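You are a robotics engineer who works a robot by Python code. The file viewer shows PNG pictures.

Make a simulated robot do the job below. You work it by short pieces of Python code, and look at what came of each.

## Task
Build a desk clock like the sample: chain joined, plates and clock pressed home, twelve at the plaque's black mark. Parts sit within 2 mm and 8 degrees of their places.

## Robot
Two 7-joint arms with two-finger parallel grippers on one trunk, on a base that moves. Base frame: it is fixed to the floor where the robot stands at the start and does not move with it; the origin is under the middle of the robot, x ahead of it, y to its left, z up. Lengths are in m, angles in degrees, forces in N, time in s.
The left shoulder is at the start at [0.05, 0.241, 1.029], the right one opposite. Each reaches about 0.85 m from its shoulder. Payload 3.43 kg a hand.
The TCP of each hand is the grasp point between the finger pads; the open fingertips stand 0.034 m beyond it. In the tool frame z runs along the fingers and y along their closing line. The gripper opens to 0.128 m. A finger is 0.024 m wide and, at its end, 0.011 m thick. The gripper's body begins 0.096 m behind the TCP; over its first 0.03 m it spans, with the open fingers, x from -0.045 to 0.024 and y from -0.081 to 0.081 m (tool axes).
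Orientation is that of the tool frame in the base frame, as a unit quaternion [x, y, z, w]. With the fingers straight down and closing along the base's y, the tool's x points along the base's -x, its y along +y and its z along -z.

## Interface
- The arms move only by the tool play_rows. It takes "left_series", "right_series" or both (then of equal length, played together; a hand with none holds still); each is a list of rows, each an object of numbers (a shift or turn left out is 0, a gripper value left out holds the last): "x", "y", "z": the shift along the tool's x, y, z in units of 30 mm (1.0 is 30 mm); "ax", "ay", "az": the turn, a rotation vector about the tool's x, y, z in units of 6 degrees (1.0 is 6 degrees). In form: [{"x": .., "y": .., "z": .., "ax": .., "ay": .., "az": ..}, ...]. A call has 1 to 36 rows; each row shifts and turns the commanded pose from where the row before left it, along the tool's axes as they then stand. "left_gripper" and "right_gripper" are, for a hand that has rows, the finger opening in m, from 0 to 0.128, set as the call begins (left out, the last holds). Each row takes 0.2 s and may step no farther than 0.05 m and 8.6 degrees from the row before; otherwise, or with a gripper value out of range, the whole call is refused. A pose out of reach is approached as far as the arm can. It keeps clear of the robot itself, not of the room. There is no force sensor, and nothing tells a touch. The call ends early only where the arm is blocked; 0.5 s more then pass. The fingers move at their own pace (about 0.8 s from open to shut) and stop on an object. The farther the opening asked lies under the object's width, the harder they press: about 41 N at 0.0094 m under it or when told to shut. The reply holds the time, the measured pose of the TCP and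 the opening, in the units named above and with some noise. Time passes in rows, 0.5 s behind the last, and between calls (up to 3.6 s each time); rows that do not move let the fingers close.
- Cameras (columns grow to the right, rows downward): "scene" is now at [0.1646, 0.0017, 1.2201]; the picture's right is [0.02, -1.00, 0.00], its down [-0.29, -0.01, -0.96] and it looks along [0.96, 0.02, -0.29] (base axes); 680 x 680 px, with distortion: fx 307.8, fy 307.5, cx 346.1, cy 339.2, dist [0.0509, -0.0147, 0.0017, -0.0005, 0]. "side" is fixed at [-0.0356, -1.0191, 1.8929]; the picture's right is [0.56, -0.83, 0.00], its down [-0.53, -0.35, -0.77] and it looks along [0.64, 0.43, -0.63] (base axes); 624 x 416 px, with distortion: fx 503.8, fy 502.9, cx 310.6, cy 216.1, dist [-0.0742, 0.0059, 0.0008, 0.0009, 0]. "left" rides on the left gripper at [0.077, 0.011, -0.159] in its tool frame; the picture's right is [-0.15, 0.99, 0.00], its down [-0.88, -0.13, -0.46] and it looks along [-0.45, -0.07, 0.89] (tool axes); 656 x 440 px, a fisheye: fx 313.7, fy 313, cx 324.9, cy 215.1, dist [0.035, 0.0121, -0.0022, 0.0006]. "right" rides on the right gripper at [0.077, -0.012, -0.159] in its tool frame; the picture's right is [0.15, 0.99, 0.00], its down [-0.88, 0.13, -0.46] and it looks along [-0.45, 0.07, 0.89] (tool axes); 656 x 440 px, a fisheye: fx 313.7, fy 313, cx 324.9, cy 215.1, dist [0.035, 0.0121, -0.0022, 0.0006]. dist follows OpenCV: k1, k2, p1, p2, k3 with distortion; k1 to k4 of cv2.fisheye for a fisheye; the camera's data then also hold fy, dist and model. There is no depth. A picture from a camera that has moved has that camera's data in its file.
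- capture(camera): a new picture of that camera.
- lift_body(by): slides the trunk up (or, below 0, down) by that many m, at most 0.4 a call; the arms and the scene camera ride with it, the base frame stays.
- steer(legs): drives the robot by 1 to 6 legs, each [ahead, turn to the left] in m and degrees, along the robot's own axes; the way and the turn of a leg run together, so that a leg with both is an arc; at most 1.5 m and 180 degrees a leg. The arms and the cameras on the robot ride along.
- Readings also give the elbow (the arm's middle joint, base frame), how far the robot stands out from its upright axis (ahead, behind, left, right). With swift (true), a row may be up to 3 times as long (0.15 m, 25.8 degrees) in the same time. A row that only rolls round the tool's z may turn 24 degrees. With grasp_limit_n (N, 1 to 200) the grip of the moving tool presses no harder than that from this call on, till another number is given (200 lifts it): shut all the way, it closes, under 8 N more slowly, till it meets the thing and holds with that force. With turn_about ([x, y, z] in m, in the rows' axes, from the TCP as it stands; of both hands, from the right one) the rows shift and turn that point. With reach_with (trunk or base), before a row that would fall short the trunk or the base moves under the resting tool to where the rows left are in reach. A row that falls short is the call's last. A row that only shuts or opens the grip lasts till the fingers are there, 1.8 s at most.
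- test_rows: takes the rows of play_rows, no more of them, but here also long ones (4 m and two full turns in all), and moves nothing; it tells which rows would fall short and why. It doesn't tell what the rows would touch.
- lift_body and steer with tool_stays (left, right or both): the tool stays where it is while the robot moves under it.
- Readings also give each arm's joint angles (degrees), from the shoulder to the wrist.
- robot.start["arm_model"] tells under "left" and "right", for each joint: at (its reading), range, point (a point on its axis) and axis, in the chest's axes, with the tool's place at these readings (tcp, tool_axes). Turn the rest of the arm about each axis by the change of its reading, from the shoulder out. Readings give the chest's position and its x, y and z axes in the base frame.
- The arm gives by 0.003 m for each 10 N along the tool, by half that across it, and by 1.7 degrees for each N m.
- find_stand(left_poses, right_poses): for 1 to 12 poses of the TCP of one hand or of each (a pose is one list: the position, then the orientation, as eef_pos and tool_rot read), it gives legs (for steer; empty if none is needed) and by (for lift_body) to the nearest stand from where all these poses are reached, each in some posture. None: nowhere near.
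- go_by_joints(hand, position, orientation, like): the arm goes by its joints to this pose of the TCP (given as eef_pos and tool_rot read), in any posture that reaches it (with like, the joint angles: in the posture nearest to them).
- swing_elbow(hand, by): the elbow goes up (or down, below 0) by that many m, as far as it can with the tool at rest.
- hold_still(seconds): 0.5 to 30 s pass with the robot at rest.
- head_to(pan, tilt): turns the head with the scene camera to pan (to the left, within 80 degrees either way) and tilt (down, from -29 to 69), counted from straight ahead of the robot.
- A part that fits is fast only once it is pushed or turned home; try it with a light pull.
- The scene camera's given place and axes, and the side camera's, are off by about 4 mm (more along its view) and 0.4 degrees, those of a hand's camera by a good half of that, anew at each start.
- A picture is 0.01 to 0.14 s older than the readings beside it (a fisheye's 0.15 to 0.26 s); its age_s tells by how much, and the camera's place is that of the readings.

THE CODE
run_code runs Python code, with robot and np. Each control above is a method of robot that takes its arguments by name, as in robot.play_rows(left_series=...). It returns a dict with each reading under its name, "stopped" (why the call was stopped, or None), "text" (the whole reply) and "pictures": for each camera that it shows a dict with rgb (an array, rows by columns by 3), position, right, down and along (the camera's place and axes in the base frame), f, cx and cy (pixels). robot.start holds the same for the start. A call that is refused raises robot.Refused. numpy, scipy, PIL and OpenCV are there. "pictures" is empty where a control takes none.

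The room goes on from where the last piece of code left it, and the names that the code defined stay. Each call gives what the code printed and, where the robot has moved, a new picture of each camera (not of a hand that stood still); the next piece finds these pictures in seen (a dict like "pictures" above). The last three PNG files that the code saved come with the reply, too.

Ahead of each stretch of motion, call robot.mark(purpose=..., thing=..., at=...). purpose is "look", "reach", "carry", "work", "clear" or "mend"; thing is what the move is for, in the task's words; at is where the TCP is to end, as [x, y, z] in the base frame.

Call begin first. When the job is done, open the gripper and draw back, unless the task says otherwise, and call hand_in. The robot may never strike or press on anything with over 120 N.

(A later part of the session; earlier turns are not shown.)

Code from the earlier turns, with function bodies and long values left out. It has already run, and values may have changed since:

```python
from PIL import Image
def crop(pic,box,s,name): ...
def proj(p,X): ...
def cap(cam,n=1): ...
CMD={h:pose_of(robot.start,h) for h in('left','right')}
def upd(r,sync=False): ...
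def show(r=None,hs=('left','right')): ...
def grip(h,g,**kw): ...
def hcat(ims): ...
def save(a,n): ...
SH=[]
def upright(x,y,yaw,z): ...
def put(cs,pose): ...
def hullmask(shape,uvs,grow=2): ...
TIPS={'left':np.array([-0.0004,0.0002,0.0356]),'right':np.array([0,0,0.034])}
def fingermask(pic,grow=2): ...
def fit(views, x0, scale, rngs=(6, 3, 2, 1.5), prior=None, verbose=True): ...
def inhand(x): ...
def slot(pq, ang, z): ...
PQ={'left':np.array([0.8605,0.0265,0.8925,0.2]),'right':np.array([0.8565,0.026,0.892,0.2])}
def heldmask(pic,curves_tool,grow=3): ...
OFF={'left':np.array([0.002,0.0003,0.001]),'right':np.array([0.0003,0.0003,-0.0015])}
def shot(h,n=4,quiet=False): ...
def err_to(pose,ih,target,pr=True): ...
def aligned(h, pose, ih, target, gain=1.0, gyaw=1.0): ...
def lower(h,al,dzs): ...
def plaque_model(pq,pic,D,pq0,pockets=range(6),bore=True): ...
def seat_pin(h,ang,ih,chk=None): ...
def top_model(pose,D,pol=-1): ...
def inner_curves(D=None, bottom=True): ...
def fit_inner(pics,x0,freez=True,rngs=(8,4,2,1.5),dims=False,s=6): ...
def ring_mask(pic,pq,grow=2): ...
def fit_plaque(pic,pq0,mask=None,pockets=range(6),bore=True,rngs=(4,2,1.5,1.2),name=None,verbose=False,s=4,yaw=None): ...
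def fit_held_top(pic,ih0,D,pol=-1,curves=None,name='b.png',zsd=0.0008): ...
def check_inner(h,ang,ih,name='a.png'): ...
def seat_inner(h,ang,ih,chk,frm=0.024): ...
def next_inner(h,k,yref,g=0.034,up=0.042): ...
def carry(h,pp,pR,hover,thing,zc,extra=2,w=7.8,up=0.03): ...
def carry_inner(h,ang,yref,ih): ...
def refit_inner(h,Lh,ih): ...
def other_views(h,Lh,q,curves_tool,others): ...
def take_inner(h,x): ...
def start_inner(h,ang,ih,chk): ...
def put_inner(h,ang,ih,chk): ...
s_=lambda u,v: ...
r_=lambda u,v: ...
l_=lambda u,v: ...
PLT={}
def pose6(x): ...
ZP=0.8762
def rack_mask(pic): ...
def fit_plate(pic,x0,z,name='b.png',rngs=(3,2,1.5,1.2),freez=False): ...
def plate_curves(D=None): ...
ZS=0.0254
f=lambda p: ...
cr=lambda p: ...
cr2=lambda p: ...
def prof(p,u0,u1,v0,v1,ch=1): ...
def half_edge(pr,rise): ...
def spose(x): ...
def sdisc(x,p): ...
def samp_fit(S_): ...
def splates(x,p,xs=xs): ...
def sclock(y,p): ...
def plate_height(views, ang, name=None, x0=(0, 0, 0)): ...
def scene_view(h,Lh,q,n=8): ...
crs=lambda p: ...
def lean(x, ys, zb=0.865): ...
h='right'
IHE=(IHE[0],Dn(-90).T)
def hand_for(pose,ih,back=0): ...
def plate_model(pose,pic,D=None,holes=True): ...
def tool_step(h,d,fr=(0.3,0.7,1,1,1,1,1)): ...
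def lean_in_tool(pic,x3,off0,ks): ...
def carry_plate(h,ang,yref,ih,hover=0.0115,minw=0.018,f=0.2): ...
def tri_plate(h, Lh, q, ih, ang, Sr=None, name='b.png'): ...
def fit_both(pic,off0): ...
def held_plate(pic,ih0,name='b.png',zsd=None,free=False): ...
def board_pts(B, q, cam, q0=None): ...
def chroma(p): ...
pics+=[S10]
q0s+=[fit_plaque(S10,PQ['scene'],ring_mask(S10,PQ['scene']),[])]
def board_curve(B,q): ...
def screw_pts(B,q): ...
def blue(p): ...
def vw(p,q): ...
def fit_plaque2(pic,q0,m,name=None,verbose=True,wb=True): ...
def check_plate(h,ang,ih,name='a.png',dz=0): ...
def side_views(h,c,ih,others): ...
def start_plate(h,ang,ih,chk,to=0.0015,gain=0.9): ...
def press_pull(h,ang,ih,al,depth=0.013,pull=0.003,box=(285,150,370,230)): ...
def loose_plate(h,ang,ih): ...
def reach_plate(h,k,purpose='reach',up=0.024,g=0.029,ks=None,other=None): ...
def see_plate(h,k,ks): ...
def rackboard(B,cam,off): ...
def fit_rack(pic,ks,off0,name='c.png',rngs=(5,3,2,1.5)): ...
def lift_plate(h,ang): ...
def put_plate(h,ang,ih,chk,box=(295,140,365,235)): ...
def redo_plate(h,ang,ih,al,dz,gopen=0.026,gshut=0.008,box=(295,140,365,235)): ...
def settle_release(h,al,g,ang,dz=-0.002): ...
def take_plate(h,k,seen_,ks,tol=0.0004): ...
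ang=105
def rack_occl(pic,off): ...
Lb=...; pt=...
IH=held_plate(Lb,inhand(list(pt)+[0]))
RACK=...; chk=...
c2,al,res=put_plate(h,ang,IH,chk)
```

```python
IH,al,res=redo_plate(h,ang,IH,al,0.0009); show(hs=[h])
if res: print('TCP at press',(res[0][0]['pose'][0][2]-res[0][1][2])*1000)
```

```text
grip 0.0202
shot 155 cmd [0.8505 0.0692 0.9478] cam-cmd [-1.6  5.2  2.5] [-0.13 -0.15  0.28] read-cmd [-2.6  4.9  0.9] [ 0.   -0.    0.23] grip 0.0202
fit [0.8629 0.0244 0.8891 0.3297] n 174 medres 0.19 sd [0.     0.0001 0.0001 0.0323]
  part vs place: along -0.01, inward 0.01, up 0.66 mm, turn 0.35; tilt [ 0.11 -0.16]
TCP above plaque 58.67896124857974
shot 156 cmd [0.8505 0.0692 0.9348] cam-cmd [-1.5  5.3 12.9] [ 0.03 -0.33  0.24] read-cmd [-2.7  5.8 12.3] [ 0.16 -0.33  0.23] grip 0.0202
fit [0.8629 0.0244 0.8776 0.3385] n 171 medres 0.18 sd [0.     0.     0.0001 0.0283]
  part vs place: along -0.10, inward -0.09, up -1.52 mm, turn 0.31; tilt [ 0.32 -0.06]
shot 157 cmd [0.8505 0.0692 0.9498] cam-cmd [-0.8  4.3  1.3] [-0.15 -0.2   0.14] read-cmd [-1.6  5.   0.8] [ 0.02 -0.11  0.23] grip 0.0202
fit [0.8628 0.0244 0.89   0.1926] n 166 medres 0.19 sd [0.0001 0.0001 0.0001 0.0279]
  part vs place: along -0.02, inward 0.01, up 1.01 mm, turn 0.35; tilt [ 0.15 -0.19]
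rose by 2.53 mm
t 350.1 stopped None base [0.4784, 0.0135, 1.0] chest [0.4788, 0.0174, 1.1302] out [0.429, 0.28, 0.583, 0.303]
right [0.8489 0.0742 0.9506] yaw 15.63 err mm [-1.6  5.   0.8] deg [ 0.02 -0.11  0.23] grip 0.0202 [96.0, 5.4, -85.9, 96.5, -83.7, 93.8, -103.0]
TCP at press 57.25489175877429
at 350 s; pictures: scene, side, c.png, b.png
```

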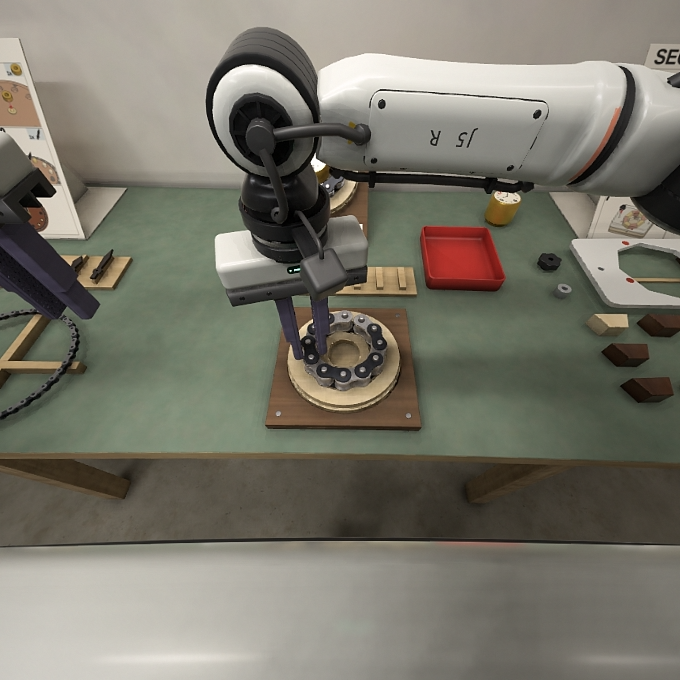

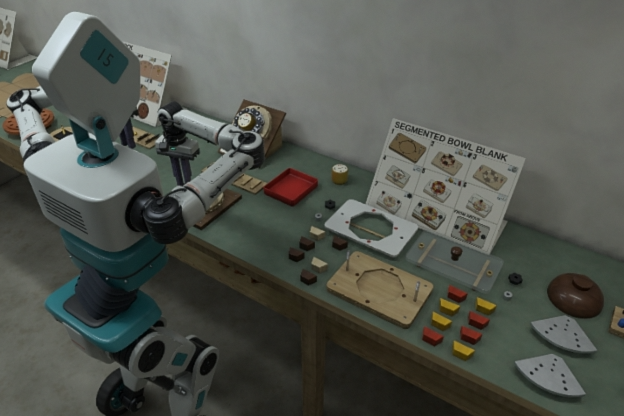

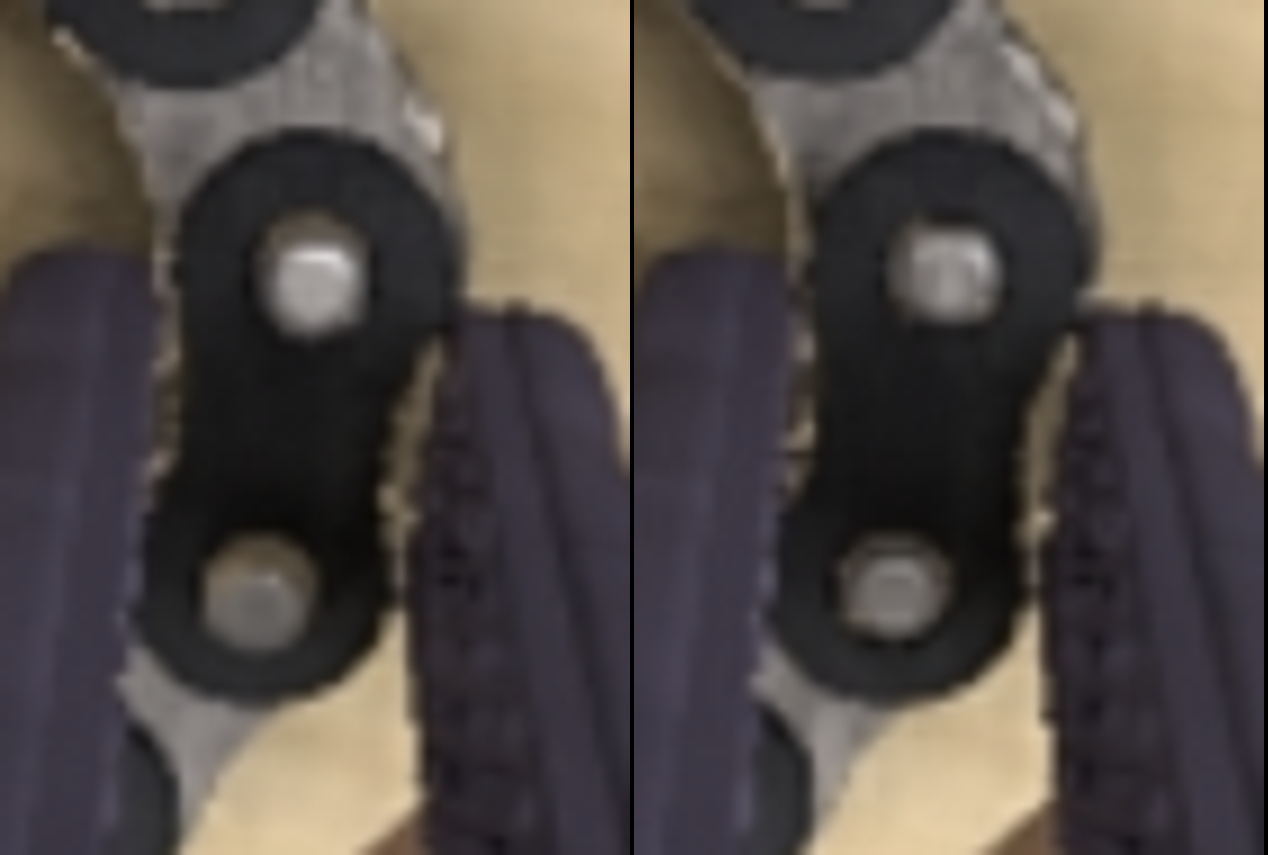

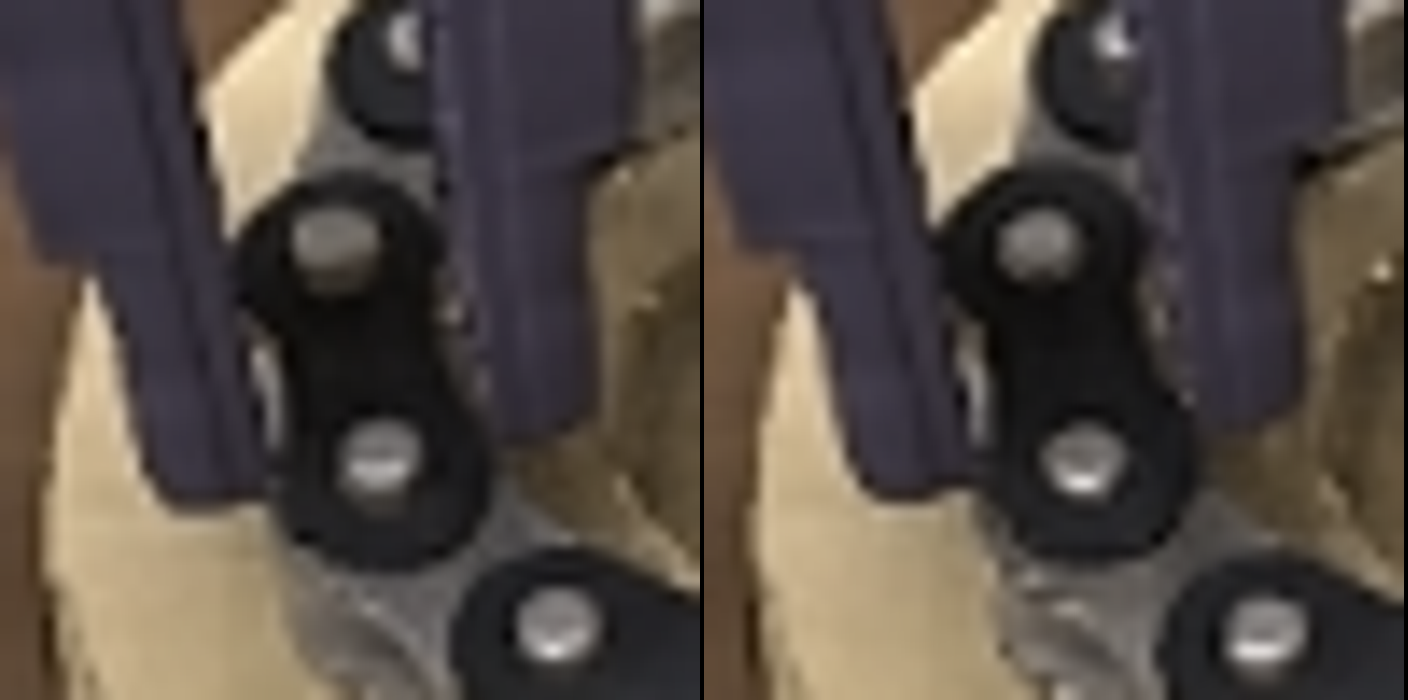

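```python
def redo_plate(h,ang,ih,al,dz,want=0.0599,gopen=0.026,gshut=0.008,box=(295,140,365,235)):
    robot.mark(purpose='mend',thing='press the plate home',at=[float(v) for v in al[0]])
    lower(h,al,[0.006,0.0078,0.0055,0.003,dz,dz,dz])
    grip(h,gopen); c=check_plate(h,ang,ih,name=None); tcp=c[0]['pose'][0][2]-c[1][2]; print('TCP above plaque',tcp*1000)
    if abs(tcp-want)>0.00045: lower(h,CMD[h],[0.8*(want-tcp)]*2)
    r=grip(h,gshut); print('grip',r[h+'_grip_width'])
    c=check_plate(h,ang,ih,name=None); tcp=c[0]['pose'][0][2]-c[1][2]; print('TCP above plaque',tcp*1000)
    ih=(np.r_[ih[0][:2],tcp-0.0268],ih[1]); al=(CMD[h][0]-[0,0,0.0015],CMD[h][1])
    if r[h+'_grip_width']<0.0185: return ih,al,None
    return ih,al,press_pull(h,ang,ih,al,pull=0.003,box=box)
IH,al,res=redo_plate(h,ang,IH,al,0.0012); show(hs=[h])
if res: print('TCP at press',(res[0][0]['pose'][0][2]-res[0][1][2])*1000)
```

```text
shot 158 cmd [0.8505 0.0692 0.949 ] cam-cmd [-1.   4.2  1.9] [-0.12 -0.24  0.12] read-cmd [-1.8  5.   1.5] [ 0.03 -0.23  0.23] grip 0.026
fit [0.8631 0.0244 0.8893 0.1892] n 170 medres 0.17 sd [0.     0.     0.0001 0.0275]
  part vs place: along 0.25, inward -0.04, up 0.92 mm, turn 0.33; tilt [ 0.2  -0.17]
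TCP above plaque 59.69725638973677
grip 0.0199
shot 159 cmd [0.8505 0.0692 0.949 ] cam-cmd [-1.   4.3  2. ] [-0.12 -0.24  0.13] read-cmd [-1.9  5.   1.6] [ 0.03 -0.23  0.23] grip 0.0199
fit [0.863  0.0244 0.8892 0.1888] n 169 medres 0.18 sd [0.     0.     0.0001 0.0269]
  part vs place: along 0.16, inward -0.10, up 1.07 mm, turn 0.34; tilt [ 0.2  -0.18]
TCP above plaque 59.8505207427964
shot 160 cmd [0.8505 0.0692 0.9345] cam-cmd [-3.1  5.3 13.2] [ 0.27 -0.48  0.1 ] read-cmd [-2.5  5.4 13.6] [ 0.3  -0.54  0.11] grip 0.0199
fit [0.863  0.0245 0.877  0.2129] n 164 medres 0.15 sd [0.     0.     0.0001 0.0229]
  part vs place: along -0.08, inward -0.13, up -0.91 mm, turn 0.29; tilt [0.54 0.13]
shot 161 cmd [0.8505 0.0692 0.9505] cam-cmd [-2.1  4.1  0.9] [-0.01 -0.14  0.22] read-cmd [-1.8  3.5  0.9] [ 0.14 -0.21  0.34] grip 0.0199
fit [0.8626 0.0254 0.8897 0.2861] n 172 medres 0.19 sd [0.0001 0.0001 0.0001 0.0311]
  part vs place: along -0.02, inward 0.93, up 2.40 mm, turn 0.34; tilt [ 0.14 -0.04]
rose by 3.31 mm
t 356.4 stopped None base [0.4784, 0.0135, 1.0] chest [0.479, 0.0162, 1.1315] out [0.429, 0.28, 0.583, 0.303]
right [0.8487 0.0727 0.9514] yaw 15.74 err mm [-1.8  3.5  0.9] deg [ 0.14 -0.21  0.34] grip 0.0199 [96.0, 5.5, -85.8, 96.7, -83.7, 93.9, -103.0]
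TCP at press 57.53327607455616
at 356 s; pictures: scene, side, c.png, b.png
```

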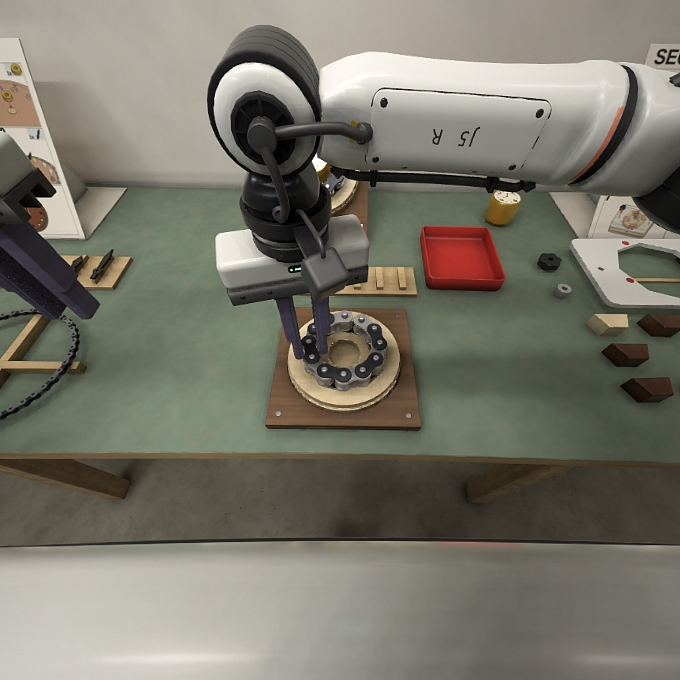

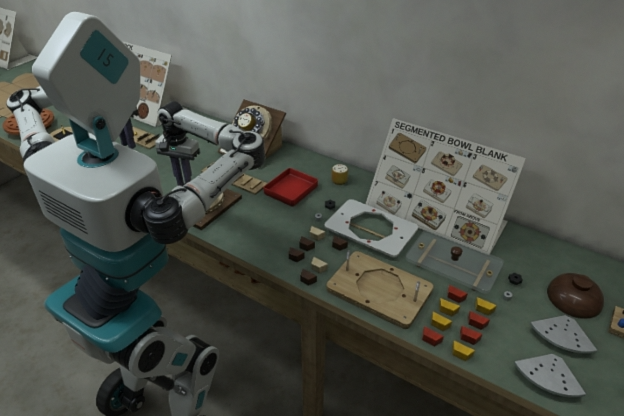

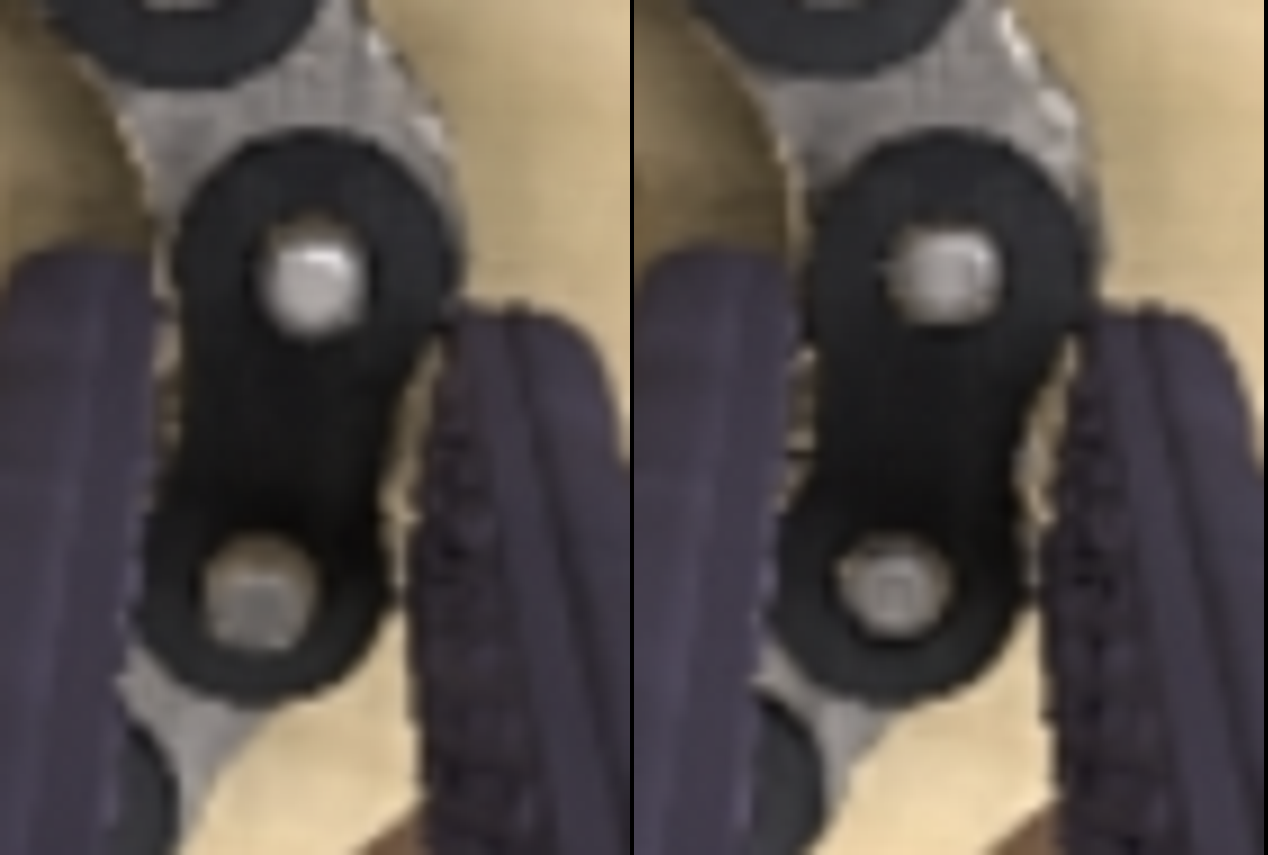

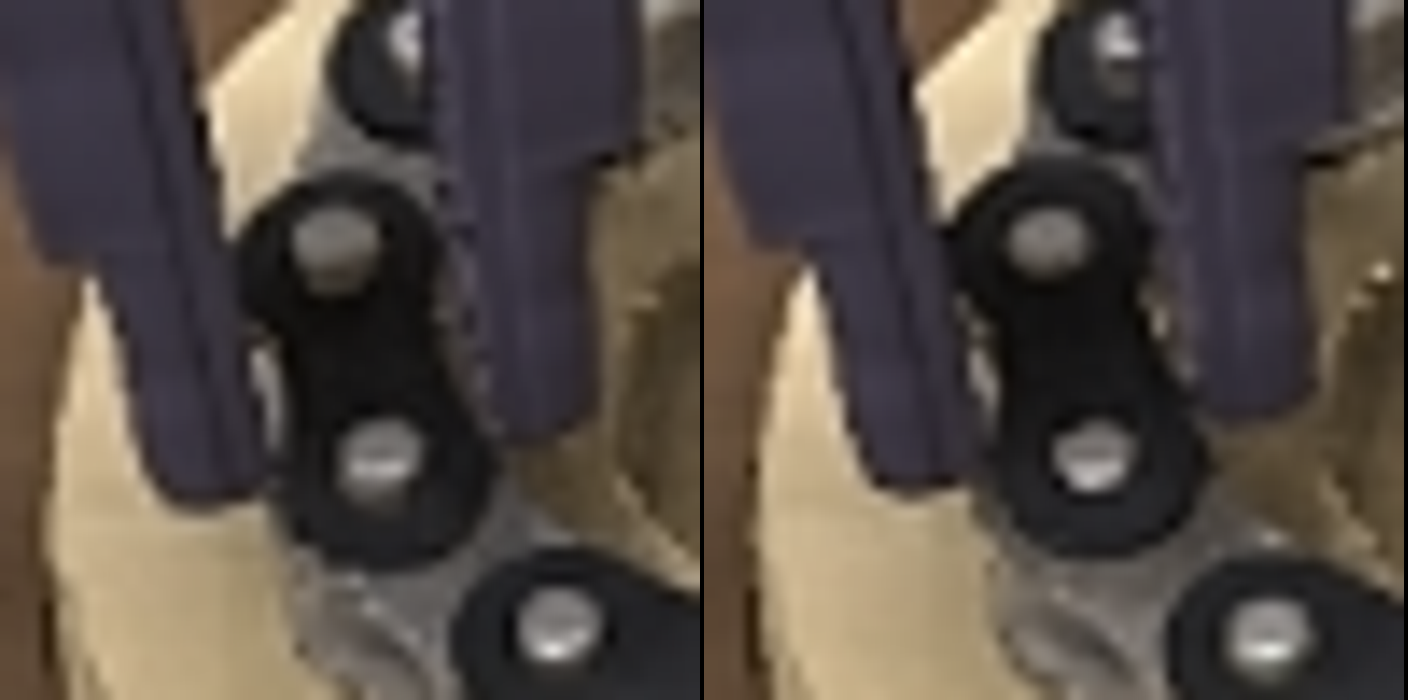

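```python
box=(305,148,352,225)
cr=lambda p:np.array(Image.fromarray(np.clip(p['f32']*1.4,0,255).astype(np.uint8)).crop(box).resize(((box[2]-box[0])*6,(box[3]-box[1])*6),Image.BICUBIC))
save(hcat([cr(SH[i]) for i in (152,153,155,156,158,159,160)]),'a.png')
for si in (151,152,153,154,155,156,157,158,159,160,161):
    p=SH[si]; lin=dict(f32=(p['f32']/255)**2.2)
    print(si,'plate near end %.2f'%(149+half_edge(prof(lin,327,333,149,161),False)),'far end %.2f'%(213+half_edge(prof(lin,322,327,213,223),True)),p['grip'])
```

```text
151 plate near end 153.62 far end 218.62 0.02
152 plate near end 153.44 far end 218.87 0.02
153 plate near end 153.59 far end 218.78 0.0197
154 plate near end 153.64 far end 218.59 0.0197
155 plate near end 153.66 far end 218.77 0.0202
156 plate near end 153.67 far end 218.72 0.0202
157 plate near end 153.68 far end 218.63 0.0202
158 plate near end 153.59 far end 217.94 0.026
159 plate near end 153.34 far end 217.55 0.0199
160 plate near end 153.64 far end 218.67 0.0199
161 plate near end 153.70 far end 218.79 0.0199
at 356 s; pictures: none, as the robot has not moved
```

```python
def top_press(h,ang,ih,al,box=(295,140,365,235),dq=0.0):
    # al: commanded pose with the fingertips about 1 mm above the inner links
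    robot.mark(purpose='work',thing='press the plate home',at=[float(v) for v in al[0]+[0,0,0.0027]])
    grip(h,0.026); lower(h,al,[0.004,0.0058,0.0058]); grip(h,0.0115)
    r=lower(h,al,[0.0035,0.0,-0.005,-0.010,-0.013,-0.013,-0.013,-0.013]); print(r['stopped'])
    L2_=shot(h); q0=PQ[h]+[0,0,-0.0155,0]; q=fit_plaque2(L2_,q0,fingermask(L2_,3)|ring_mask(L2_,q0)|heldmask(L2_,put(plate_curves(),ih),6),wb=False)
    tip=L2_['pose'][0]+L2_['pose'][1]@TIPS[h]; sl=slot(q,ang,q[2]); print('tip vs slot',sl[1].T@(tip-sl[0])*1000,'opening',L2_['grip']); crop(L2_,(280,130,380,240),8,'a.png')
    robot.mark(purpose='work',thing='light pull on the plate',at=[float(v) for v in al[0]+[0,0,0.002]])
    lower(h,al,[-0.005,0.002,0.005,0.005]); grip(h,0.026); lower(h,al,[0.002,0.0,0.0])
    r=grip(h,0.008); upd(robot.hold_still(seconds=0.5)); cA=check_plate(h,ang,ih,name=None); SA=cap('scene',6)
    lower(h,al,[0.002,0.003,0.003,0.003,0.003]); cB=check_plate(h,ang,ih,name=None); SB=cap('scene',6)
    cr=lambda p,box,s:np.array(Image.fromarray(p['rgb']).crop(box).resize(((box[2]-box[0])*s,(box[3]-box[1])*s),Image.BICUBIC))
    save(hcat([cr(cA[0],box,9),cr(cB[0],box,9)]),'c.png'); u,v=np.round(proj(SA,slot(PQ['scene'],ang,PQ['scene'][2]+ZS)[0])).astype(int); bx=(u-25,v-25,u+25,v+25)
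    save(hcat([cr(SA,bx,14),cr(SB,bx,14)]),'b.png'); print('TCP',(cA[0]['pose'][0][2]-cA[1][2])*1000,'rose by %.2f mm'%(cB[3][0][2]-cA[3][0][2])); return cA,cB
robot.mark(purpose='mend',thing='press the plate home',at=[float(v) for v in al[0]])
lower(h,al,[0.0065,0.0085,0.006,0.003,0.0003,0.0003])
PQ[h]=np.array([0.863,0.0244,0.8892,0.25]); res=top_press(h,ang,IH,al); show(hs=[h])
```

```text
None
shot 162 cmd [0.8505 0.0692 0.9345] cam-cmd [-3.3  4.2 16.6] [ 0.18 -0.58  0.18] read-cmd [-2.2  3.4 17.1] [ 0.3  -0.54  0.23] grip 0.0121
fit [0.8633 0.0248 0.8737 0.2336] n 171 medres 0.17 sd [0.     0.     0.0001 0.0267]
tip vs slot [ 0.2706  0.1608 25.9098] opening 0.0121
shot 163 cmd [0.8505 0.0692 0.9475] cam-cmd [-2.4  6.   1.3] [ 0.03 -0.24  0.29] read-cmd [-2.3  4.   2. ] [ 0.13 -0.1   0.23] grip 0.0198
fit [0.8637 0.0248 0.8893 0.3165] n 175 medres 0.16 sd [0.     0.     0.0001 0.0255]
  part vs place: along 0.81, inward 0.02, up -0.28 mm, turn 0.38; tilt [ 0.24 -0.04]
shot 164 cmd [0.8505 0.0692 0.9505] cam-cmd [-1.3  4.4  1.7] [-0.04 -0.35  0.23] read-cmd [-2.2  4.3  1.1] [ 0.14 -0.21  0.23] grip 0.0198
fit [0.8633 0.0244 0.8907 0.2664] n 170 medres 0.19 sd [0.     0.0001 0.0001 0.0302]
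  part vs place: along 0.35, inward -0.13, up 1.31 mm, turn 0.37; tilt [ 0.33 -0.13]
TCP 58.1682120033622 rose by 1.60 mm
t 367.1 stopped None base [0.4784, 0.0135, 1.0] chest [0.4784, 0.0159, 1.1303] out [0.429, 0.28, 0.583, 0.303]
right [0.8483 0.0735 0.9516] yaw 15.63 err mm [-2.2  4.3  1.1] deg [ 0.14 -0.21  0.23] grip 0.0198 [96.0, 5.5, -85.6, 96.7, -83.7, 94.1, -102.9]
at 367 s; pictures: scene, side, a.png, c.png, b.png
```

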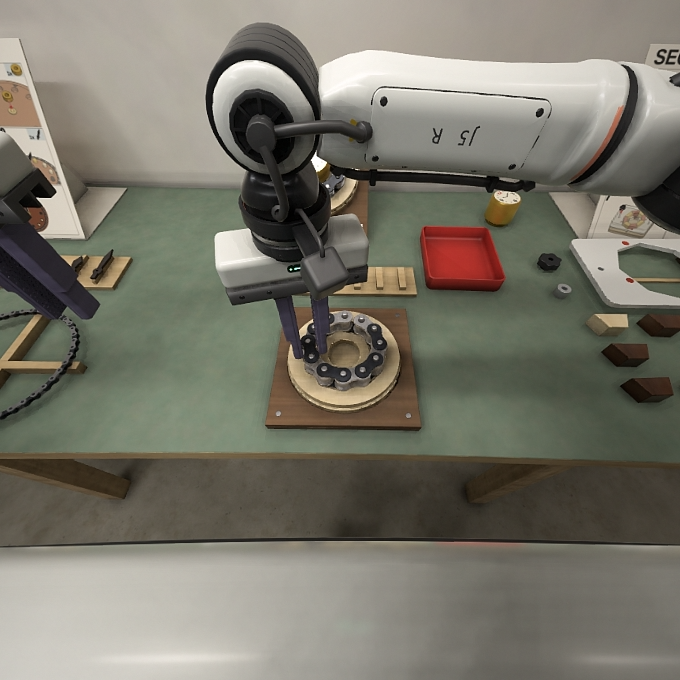

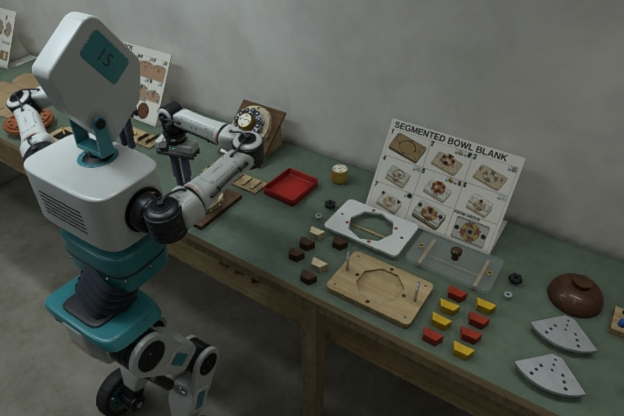

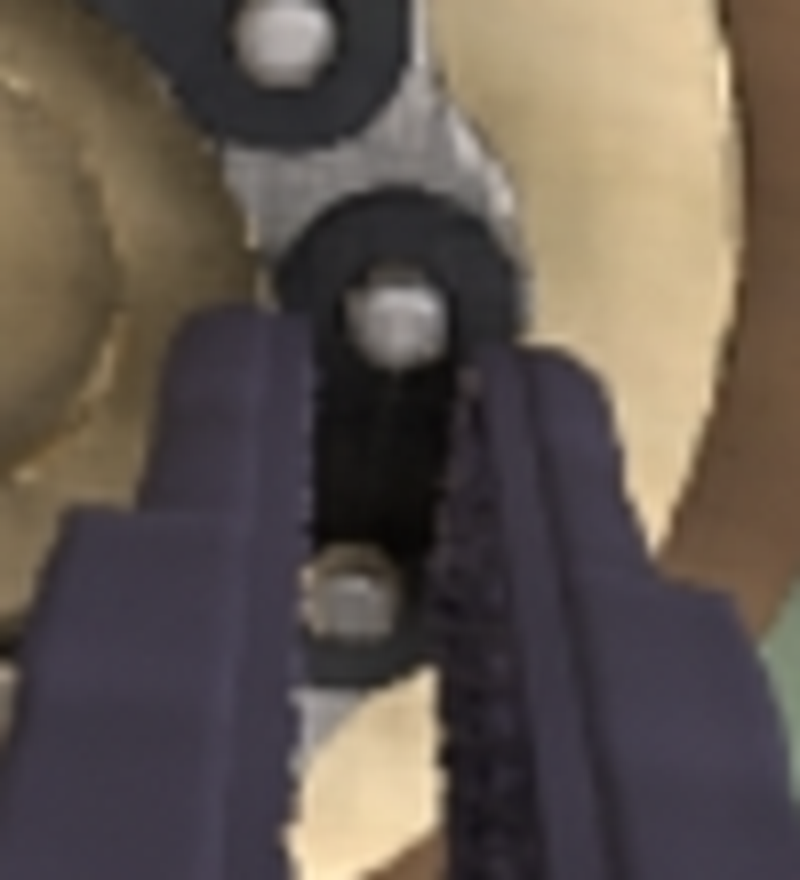

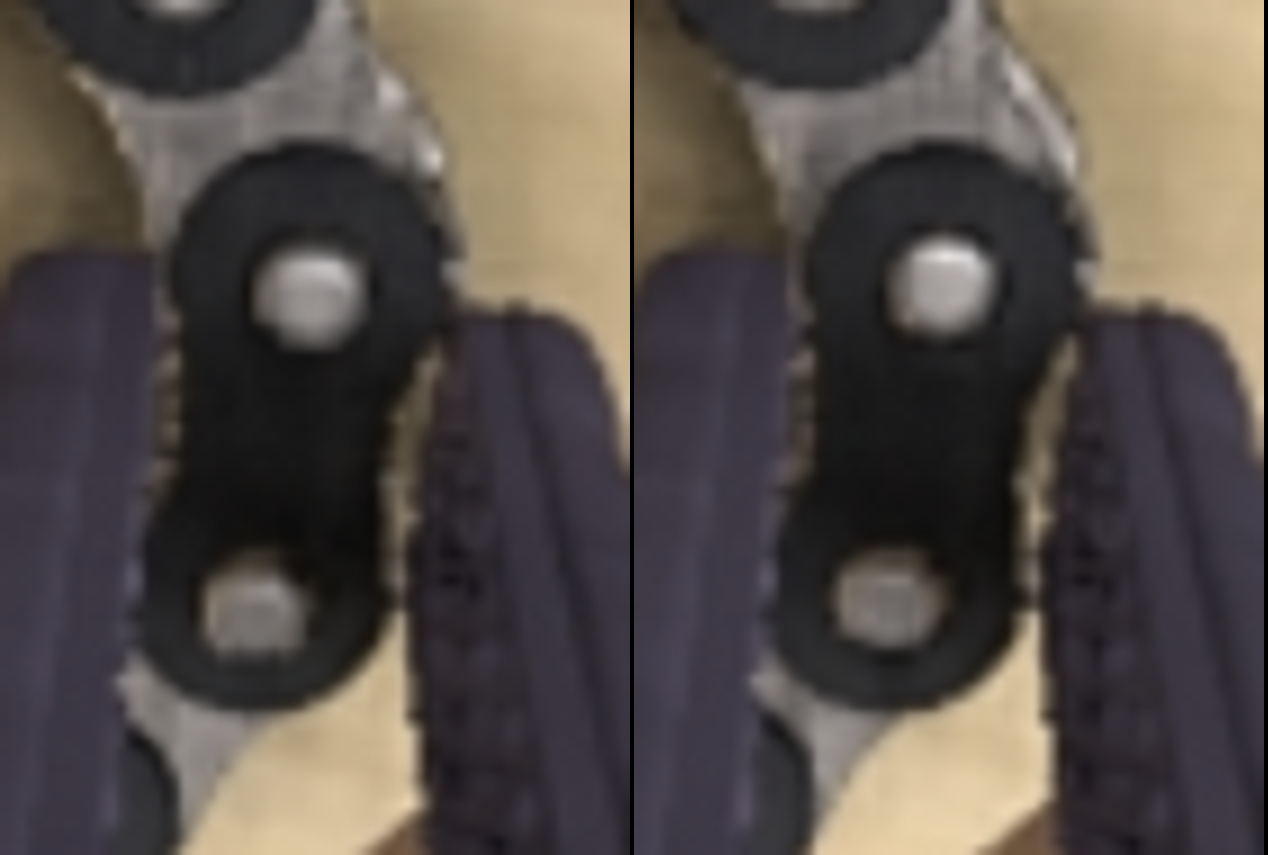

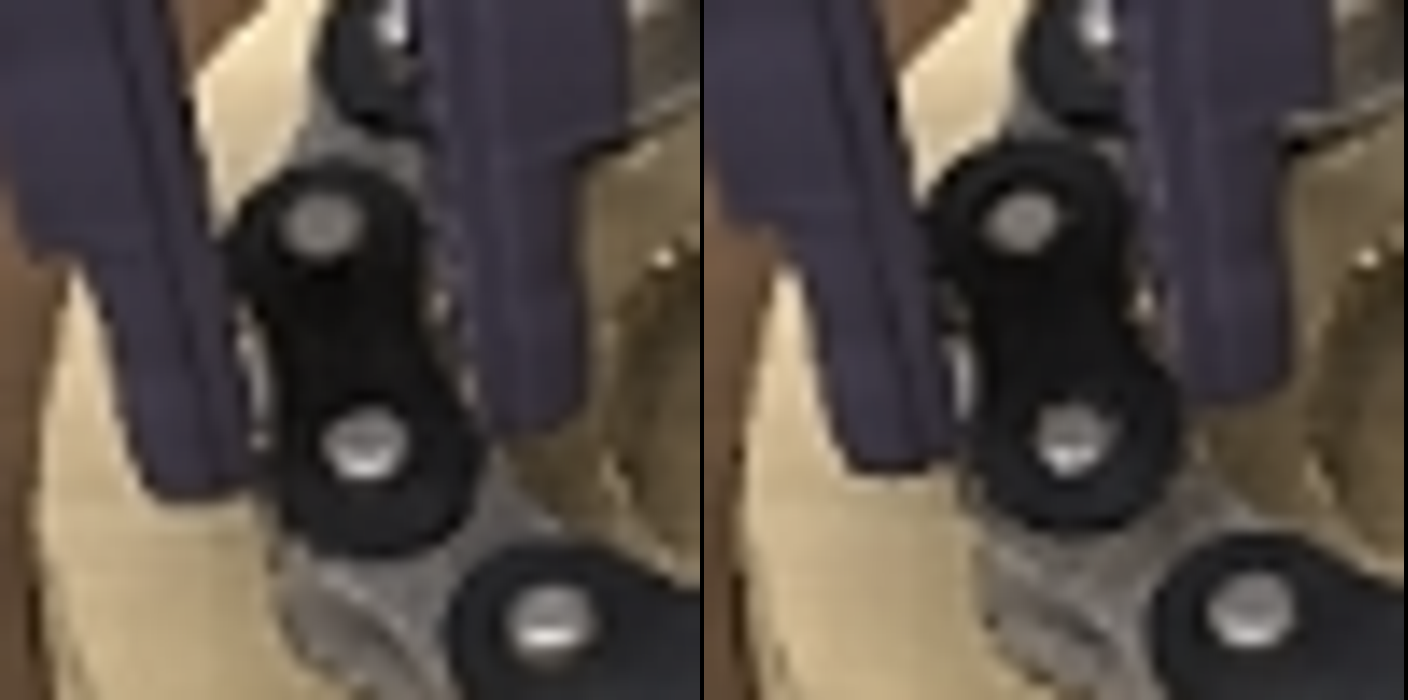

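```python
import inspect
SC=cap('scene',8); SD=cap('side',8); HR=shot('right',6)
u,v=np.round(proj(SC,slot(PQ['scene'],105,PQ['scene'][2]+ZS)[0])).astype(int)
crop(SC,(u-50,v-45,u+70,v+45),9,'a.png')
crop(HR,(250,110,410,260),6,'b.png')
u,v=np.round(proj(SD,slot(PQ['scene'],105,PQ['scene'][2]+ZS)[0])).astype(int)
crop(SD,(u-45,v-40,u+55,v+40),9,'c.png')
```

```text
shot 165 cmd [0.8505 0.0692 0.9505] cam-cmd [-1.3  4.4  1.7] [-0.04 -0.35  0.23] read-cmd [-2.2  4.3  1.1] [ 0.14 -0.21  0.23] grip 0.0198
at 367 s; pictures: a.png, b.png, c.png
```

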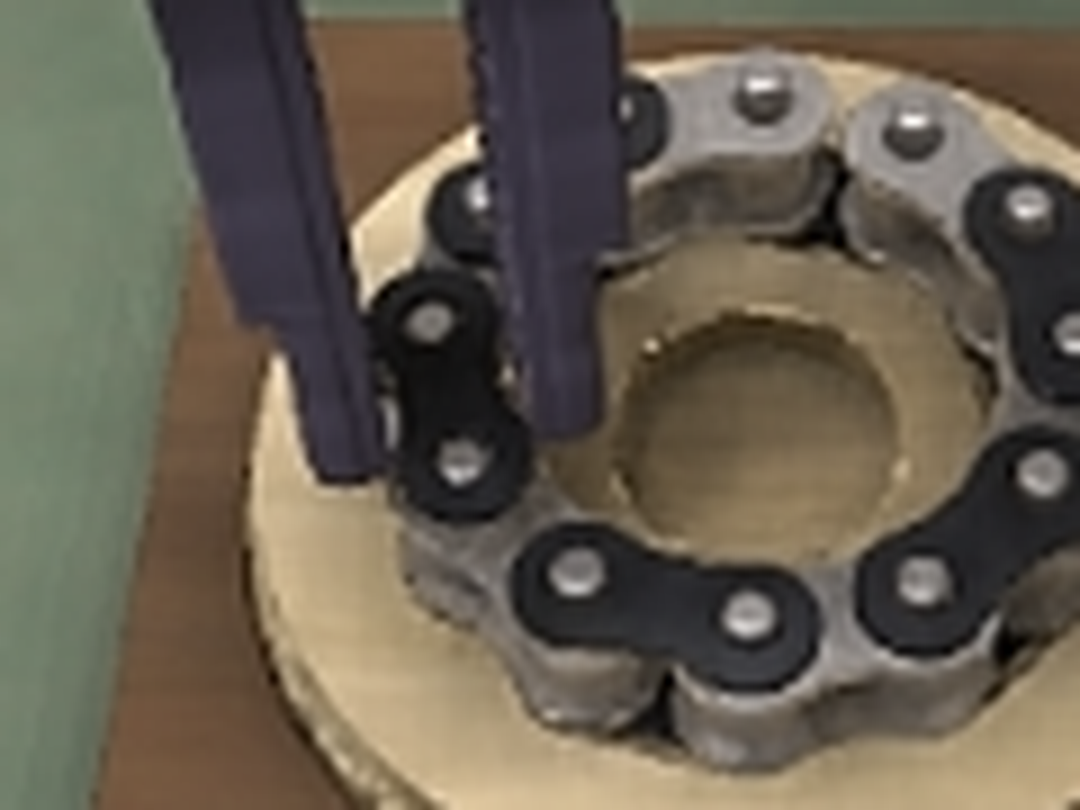

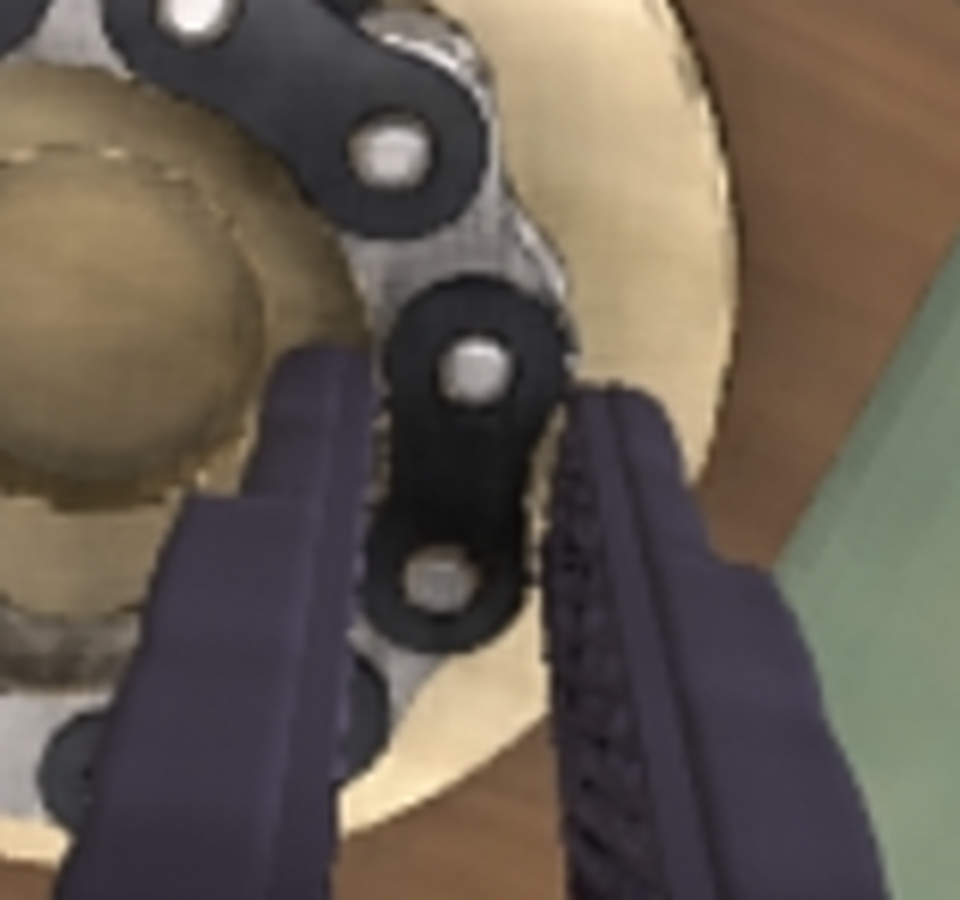

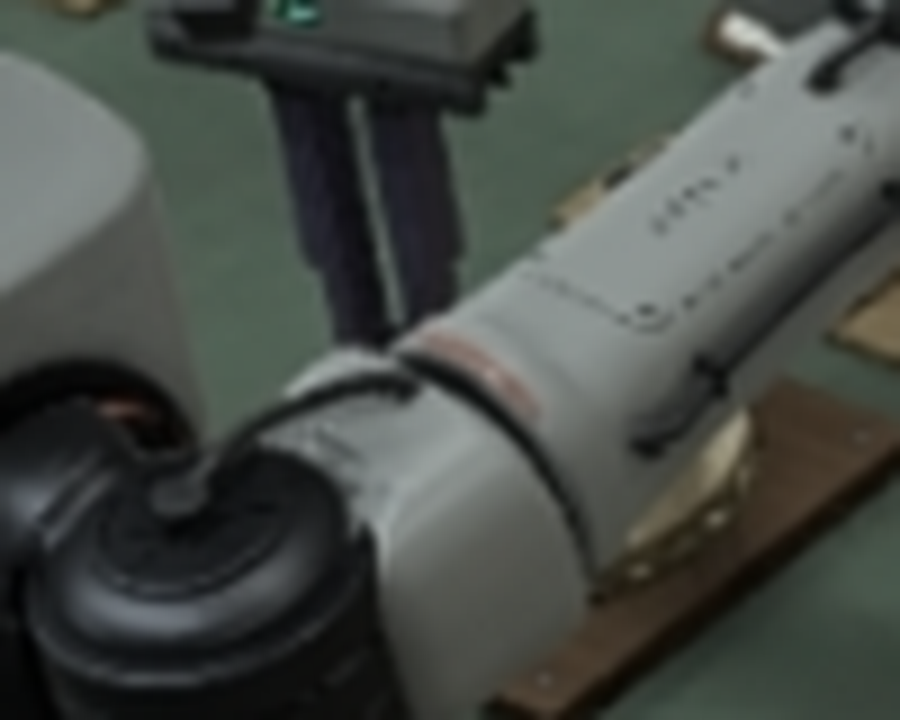

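```python
h='right'; ang=105
robot.mark(purpose='mend',thing='lift the plate clear of its pins',at=[float(v) for v in al[0]+[0,0,0.017]])
lower(h,al,[0.007,0.013,0.017,0.017,0.017,0.017,0.017])
chk=check_plate(h,ang,IH)
crop(chk[0],(250,110,410,260),6,'b.png')
SC=cap('scene',8)
u,v=np.round(proj(SC,slot(PQ['scene'],105,PQ['scene'][2]+ZS)[0])).astype(int)
crop(SC,(u-50,v-45,u+70,v+45),9,'c.png')
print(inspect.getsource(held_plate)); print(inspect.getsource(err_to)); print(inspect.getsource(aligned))
```

```text
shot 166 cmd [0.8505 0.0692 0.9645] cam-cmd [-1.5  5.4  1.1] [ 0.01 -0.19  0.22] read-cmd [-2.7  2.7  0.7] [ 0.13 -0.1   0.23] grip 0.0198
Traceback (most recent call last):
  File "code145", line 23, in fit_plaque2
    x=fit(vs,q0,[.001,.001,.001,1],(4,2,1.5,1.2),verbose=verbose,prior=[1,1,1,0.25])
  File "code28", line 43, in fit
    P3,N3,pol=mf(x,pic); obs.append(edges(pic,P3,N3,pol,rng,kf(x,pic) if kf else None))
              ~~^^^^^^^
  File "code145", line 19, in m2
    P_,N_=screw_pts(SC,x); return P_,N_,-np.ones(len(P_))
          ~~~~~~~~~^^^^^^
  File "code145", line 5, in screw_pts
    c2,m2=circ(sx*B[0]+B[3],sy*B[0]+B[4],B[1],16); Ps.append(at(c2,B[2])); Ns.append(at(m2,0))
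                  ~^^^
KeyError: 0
at 369 s; pictures: scene, right, side
```

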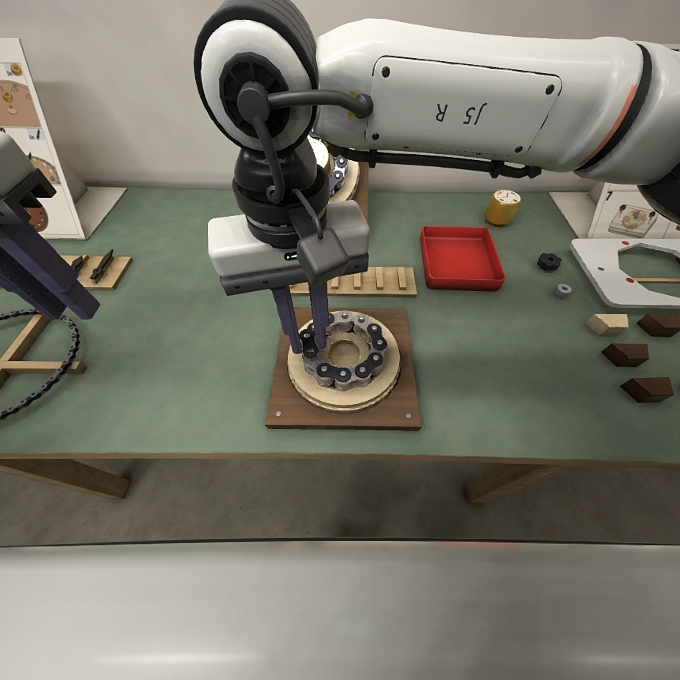

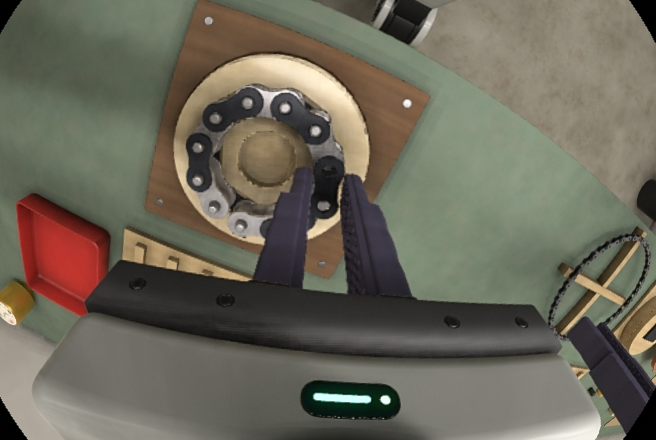

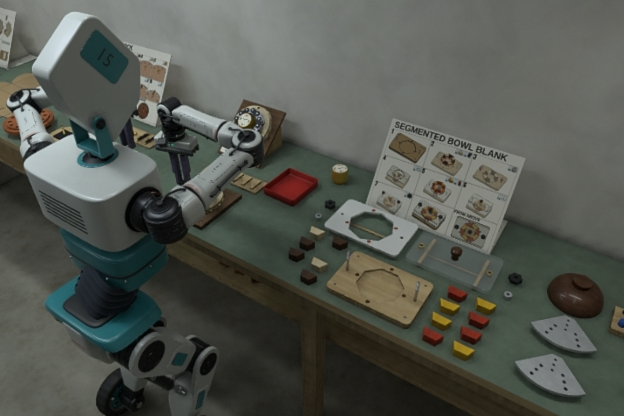

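```python
import linecache
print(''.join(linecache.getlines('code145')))
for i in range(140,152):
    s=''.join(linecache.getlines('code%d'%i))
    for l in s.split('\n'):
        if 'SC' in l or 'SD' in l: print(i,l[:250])
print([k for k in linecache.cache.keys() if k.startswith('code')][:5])
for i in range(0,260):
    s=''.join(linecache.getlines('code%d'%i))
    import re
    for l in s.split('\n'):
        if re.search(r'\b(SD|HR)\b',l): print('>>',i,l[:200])
```

```text
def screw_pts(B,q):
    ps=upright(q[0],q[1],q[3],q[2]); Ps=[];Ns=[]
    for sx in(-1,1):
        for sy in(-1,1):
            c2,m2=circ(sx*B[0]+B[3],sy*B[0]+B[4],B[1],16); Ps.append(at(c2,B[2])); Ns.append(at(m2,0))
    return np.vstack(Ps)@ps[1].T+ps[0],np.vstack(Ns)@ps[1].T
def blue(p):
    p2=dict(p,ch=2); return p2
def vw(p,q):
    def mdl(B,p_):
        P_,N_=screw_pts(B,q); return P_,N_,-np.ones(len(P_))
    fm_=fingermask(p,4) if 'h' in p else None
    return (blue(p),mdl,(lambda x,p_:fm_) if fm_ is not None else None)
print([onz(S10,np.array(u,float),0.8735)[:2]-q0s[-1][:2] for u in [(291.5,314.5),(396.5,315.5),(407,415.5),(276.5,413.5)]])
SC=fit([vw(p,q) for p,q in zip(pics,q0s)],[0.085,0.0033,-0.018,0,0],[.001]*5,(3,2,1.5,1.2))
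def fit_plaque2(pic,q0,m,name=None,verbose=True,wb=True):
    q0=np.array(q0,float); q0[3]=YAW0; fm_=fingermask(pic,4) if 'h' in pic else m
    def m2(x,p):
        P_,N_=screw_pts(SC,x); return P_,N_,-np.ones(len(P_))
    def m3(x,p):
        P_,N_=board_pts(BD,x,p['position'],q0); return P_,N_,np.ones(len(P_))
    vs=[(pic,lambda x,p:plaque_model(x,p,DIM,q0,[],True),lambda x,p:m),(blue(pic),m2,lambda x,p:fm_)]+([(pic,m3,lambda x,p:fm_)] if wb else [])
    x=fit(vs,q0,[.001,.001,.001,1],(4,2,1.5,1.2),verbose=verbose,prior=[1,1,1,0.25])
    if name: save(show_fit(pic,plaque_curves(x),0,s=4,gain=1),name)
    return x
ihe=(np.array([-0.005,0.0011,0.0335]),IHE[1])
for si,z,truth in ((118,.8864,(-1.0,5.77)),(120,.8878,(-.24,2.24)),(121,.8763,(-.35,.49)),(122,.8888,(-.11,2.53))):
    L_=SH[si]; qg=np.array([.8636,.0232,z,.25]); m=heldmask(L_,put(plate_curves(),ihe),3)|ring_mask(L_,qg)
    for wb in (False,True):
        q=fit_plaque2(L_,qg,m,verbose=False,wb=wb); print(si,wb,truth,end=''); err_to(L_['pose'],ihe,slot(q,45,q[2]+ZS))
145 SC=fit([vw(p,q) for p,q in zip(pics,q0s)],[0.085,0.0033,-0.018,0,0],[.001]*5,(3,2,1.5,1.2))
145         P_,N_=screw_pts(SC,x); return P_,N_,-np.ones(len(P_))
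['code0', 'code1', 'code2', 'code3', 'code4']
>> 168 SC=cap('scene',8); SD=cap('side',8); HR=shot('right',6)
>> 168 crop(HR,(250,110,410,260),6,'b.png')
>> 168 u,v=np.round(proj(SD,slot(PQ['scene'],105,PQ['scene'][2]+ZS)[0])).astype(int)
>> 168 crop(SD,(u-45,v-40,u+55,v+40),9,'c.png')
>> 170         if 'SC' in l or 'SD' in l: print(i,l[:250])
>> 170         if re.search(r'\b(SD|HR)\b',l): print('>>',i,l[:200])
at 369 s; pictures: none, as the robot has not moved
```

```python
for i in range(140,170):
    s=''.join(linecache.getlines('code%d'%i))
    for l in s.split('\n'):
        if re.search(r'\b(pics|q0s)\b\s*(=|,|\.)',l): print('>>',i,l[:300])
print(len(pics),len(q0s))
SC=fit([vw(p,q) for p,q in zip(pics,q0s)],[0.085,0.0033,-0.018,0,0],[.001]*5,(3,2,1.5,1.2))
print(SC)
chk=check_plate(h,ang,IH)
crop(chk[0],(250,110,410,260),6,'b.png')
Sx=cap('scene',8)
u,v=np.round(proj(Sx,slot(PQ['scene'],105,PQ['scene'][2]+ZS)[0])).astype(int)
crop(Sx,(u-50,v-45,u+70,v+45),9,'c.png')
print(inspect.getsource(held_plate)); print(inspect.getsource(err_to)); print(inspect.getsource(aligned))
```

```text
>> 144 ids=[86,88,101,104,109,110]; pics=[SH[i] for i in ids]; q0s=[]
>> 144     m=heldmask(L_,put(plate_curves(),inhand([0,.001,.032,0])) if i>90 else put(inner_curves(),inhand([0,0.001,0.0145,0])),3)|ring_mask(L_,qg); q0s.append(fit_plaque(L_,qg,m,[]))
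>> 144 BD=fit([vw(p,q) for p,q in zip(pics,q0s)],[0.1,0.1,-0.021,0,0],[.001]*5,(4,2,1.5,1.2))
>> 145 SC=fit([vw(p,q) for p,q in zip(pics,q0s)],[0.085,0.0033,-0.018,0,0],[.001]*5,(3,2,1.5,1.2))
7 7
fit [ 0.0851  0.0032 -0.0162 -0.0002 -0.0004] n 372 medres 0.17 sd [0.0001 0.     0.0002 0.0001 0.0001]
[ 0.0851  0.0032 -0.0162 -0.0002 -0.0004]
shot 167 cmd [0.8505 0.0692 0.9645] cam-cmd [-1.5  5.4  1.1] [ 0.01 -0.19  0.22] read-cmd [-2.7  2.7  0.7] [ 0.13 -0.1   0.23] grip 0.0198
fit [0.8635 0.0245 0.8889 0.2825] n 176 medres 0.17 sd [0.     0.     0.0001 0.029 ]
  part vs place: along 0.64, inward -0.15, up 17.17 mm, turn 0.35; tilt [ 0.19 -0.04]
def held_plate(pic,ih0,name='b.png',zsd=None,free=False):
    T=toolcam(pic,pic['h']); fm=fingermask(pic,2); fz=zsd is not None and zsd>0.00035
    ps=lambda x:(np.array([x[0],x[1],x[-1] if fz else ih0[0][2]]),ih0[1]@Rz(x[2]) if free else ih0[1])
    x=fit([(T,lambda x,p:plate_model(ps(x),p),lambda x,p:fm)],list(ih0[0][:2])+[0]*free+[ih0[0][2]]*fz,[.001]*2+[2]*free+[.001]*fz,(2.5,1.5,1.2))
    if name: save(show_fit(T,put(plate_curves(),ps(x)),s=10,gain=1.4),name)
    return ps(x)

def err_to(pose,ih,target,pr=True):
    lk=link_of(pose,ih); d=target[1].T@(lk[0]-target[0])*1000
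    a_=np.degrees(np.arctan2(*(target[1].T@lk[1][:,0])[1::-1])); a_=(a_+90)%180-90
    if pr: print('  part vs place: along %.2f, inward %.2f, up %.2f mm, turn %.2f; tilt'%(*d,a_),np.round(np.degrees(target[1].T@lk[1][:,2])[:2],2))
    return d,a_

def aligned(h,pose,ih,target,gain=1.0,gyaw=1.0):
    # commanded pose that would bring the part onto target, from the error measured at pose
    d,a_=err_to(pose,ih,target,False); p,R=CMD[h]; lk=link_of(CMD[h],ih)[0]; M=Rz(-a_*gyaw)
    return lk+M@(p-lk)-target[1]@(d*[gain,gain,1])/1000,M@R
at 369 s; pictures: a.png, b.png, c.png
```

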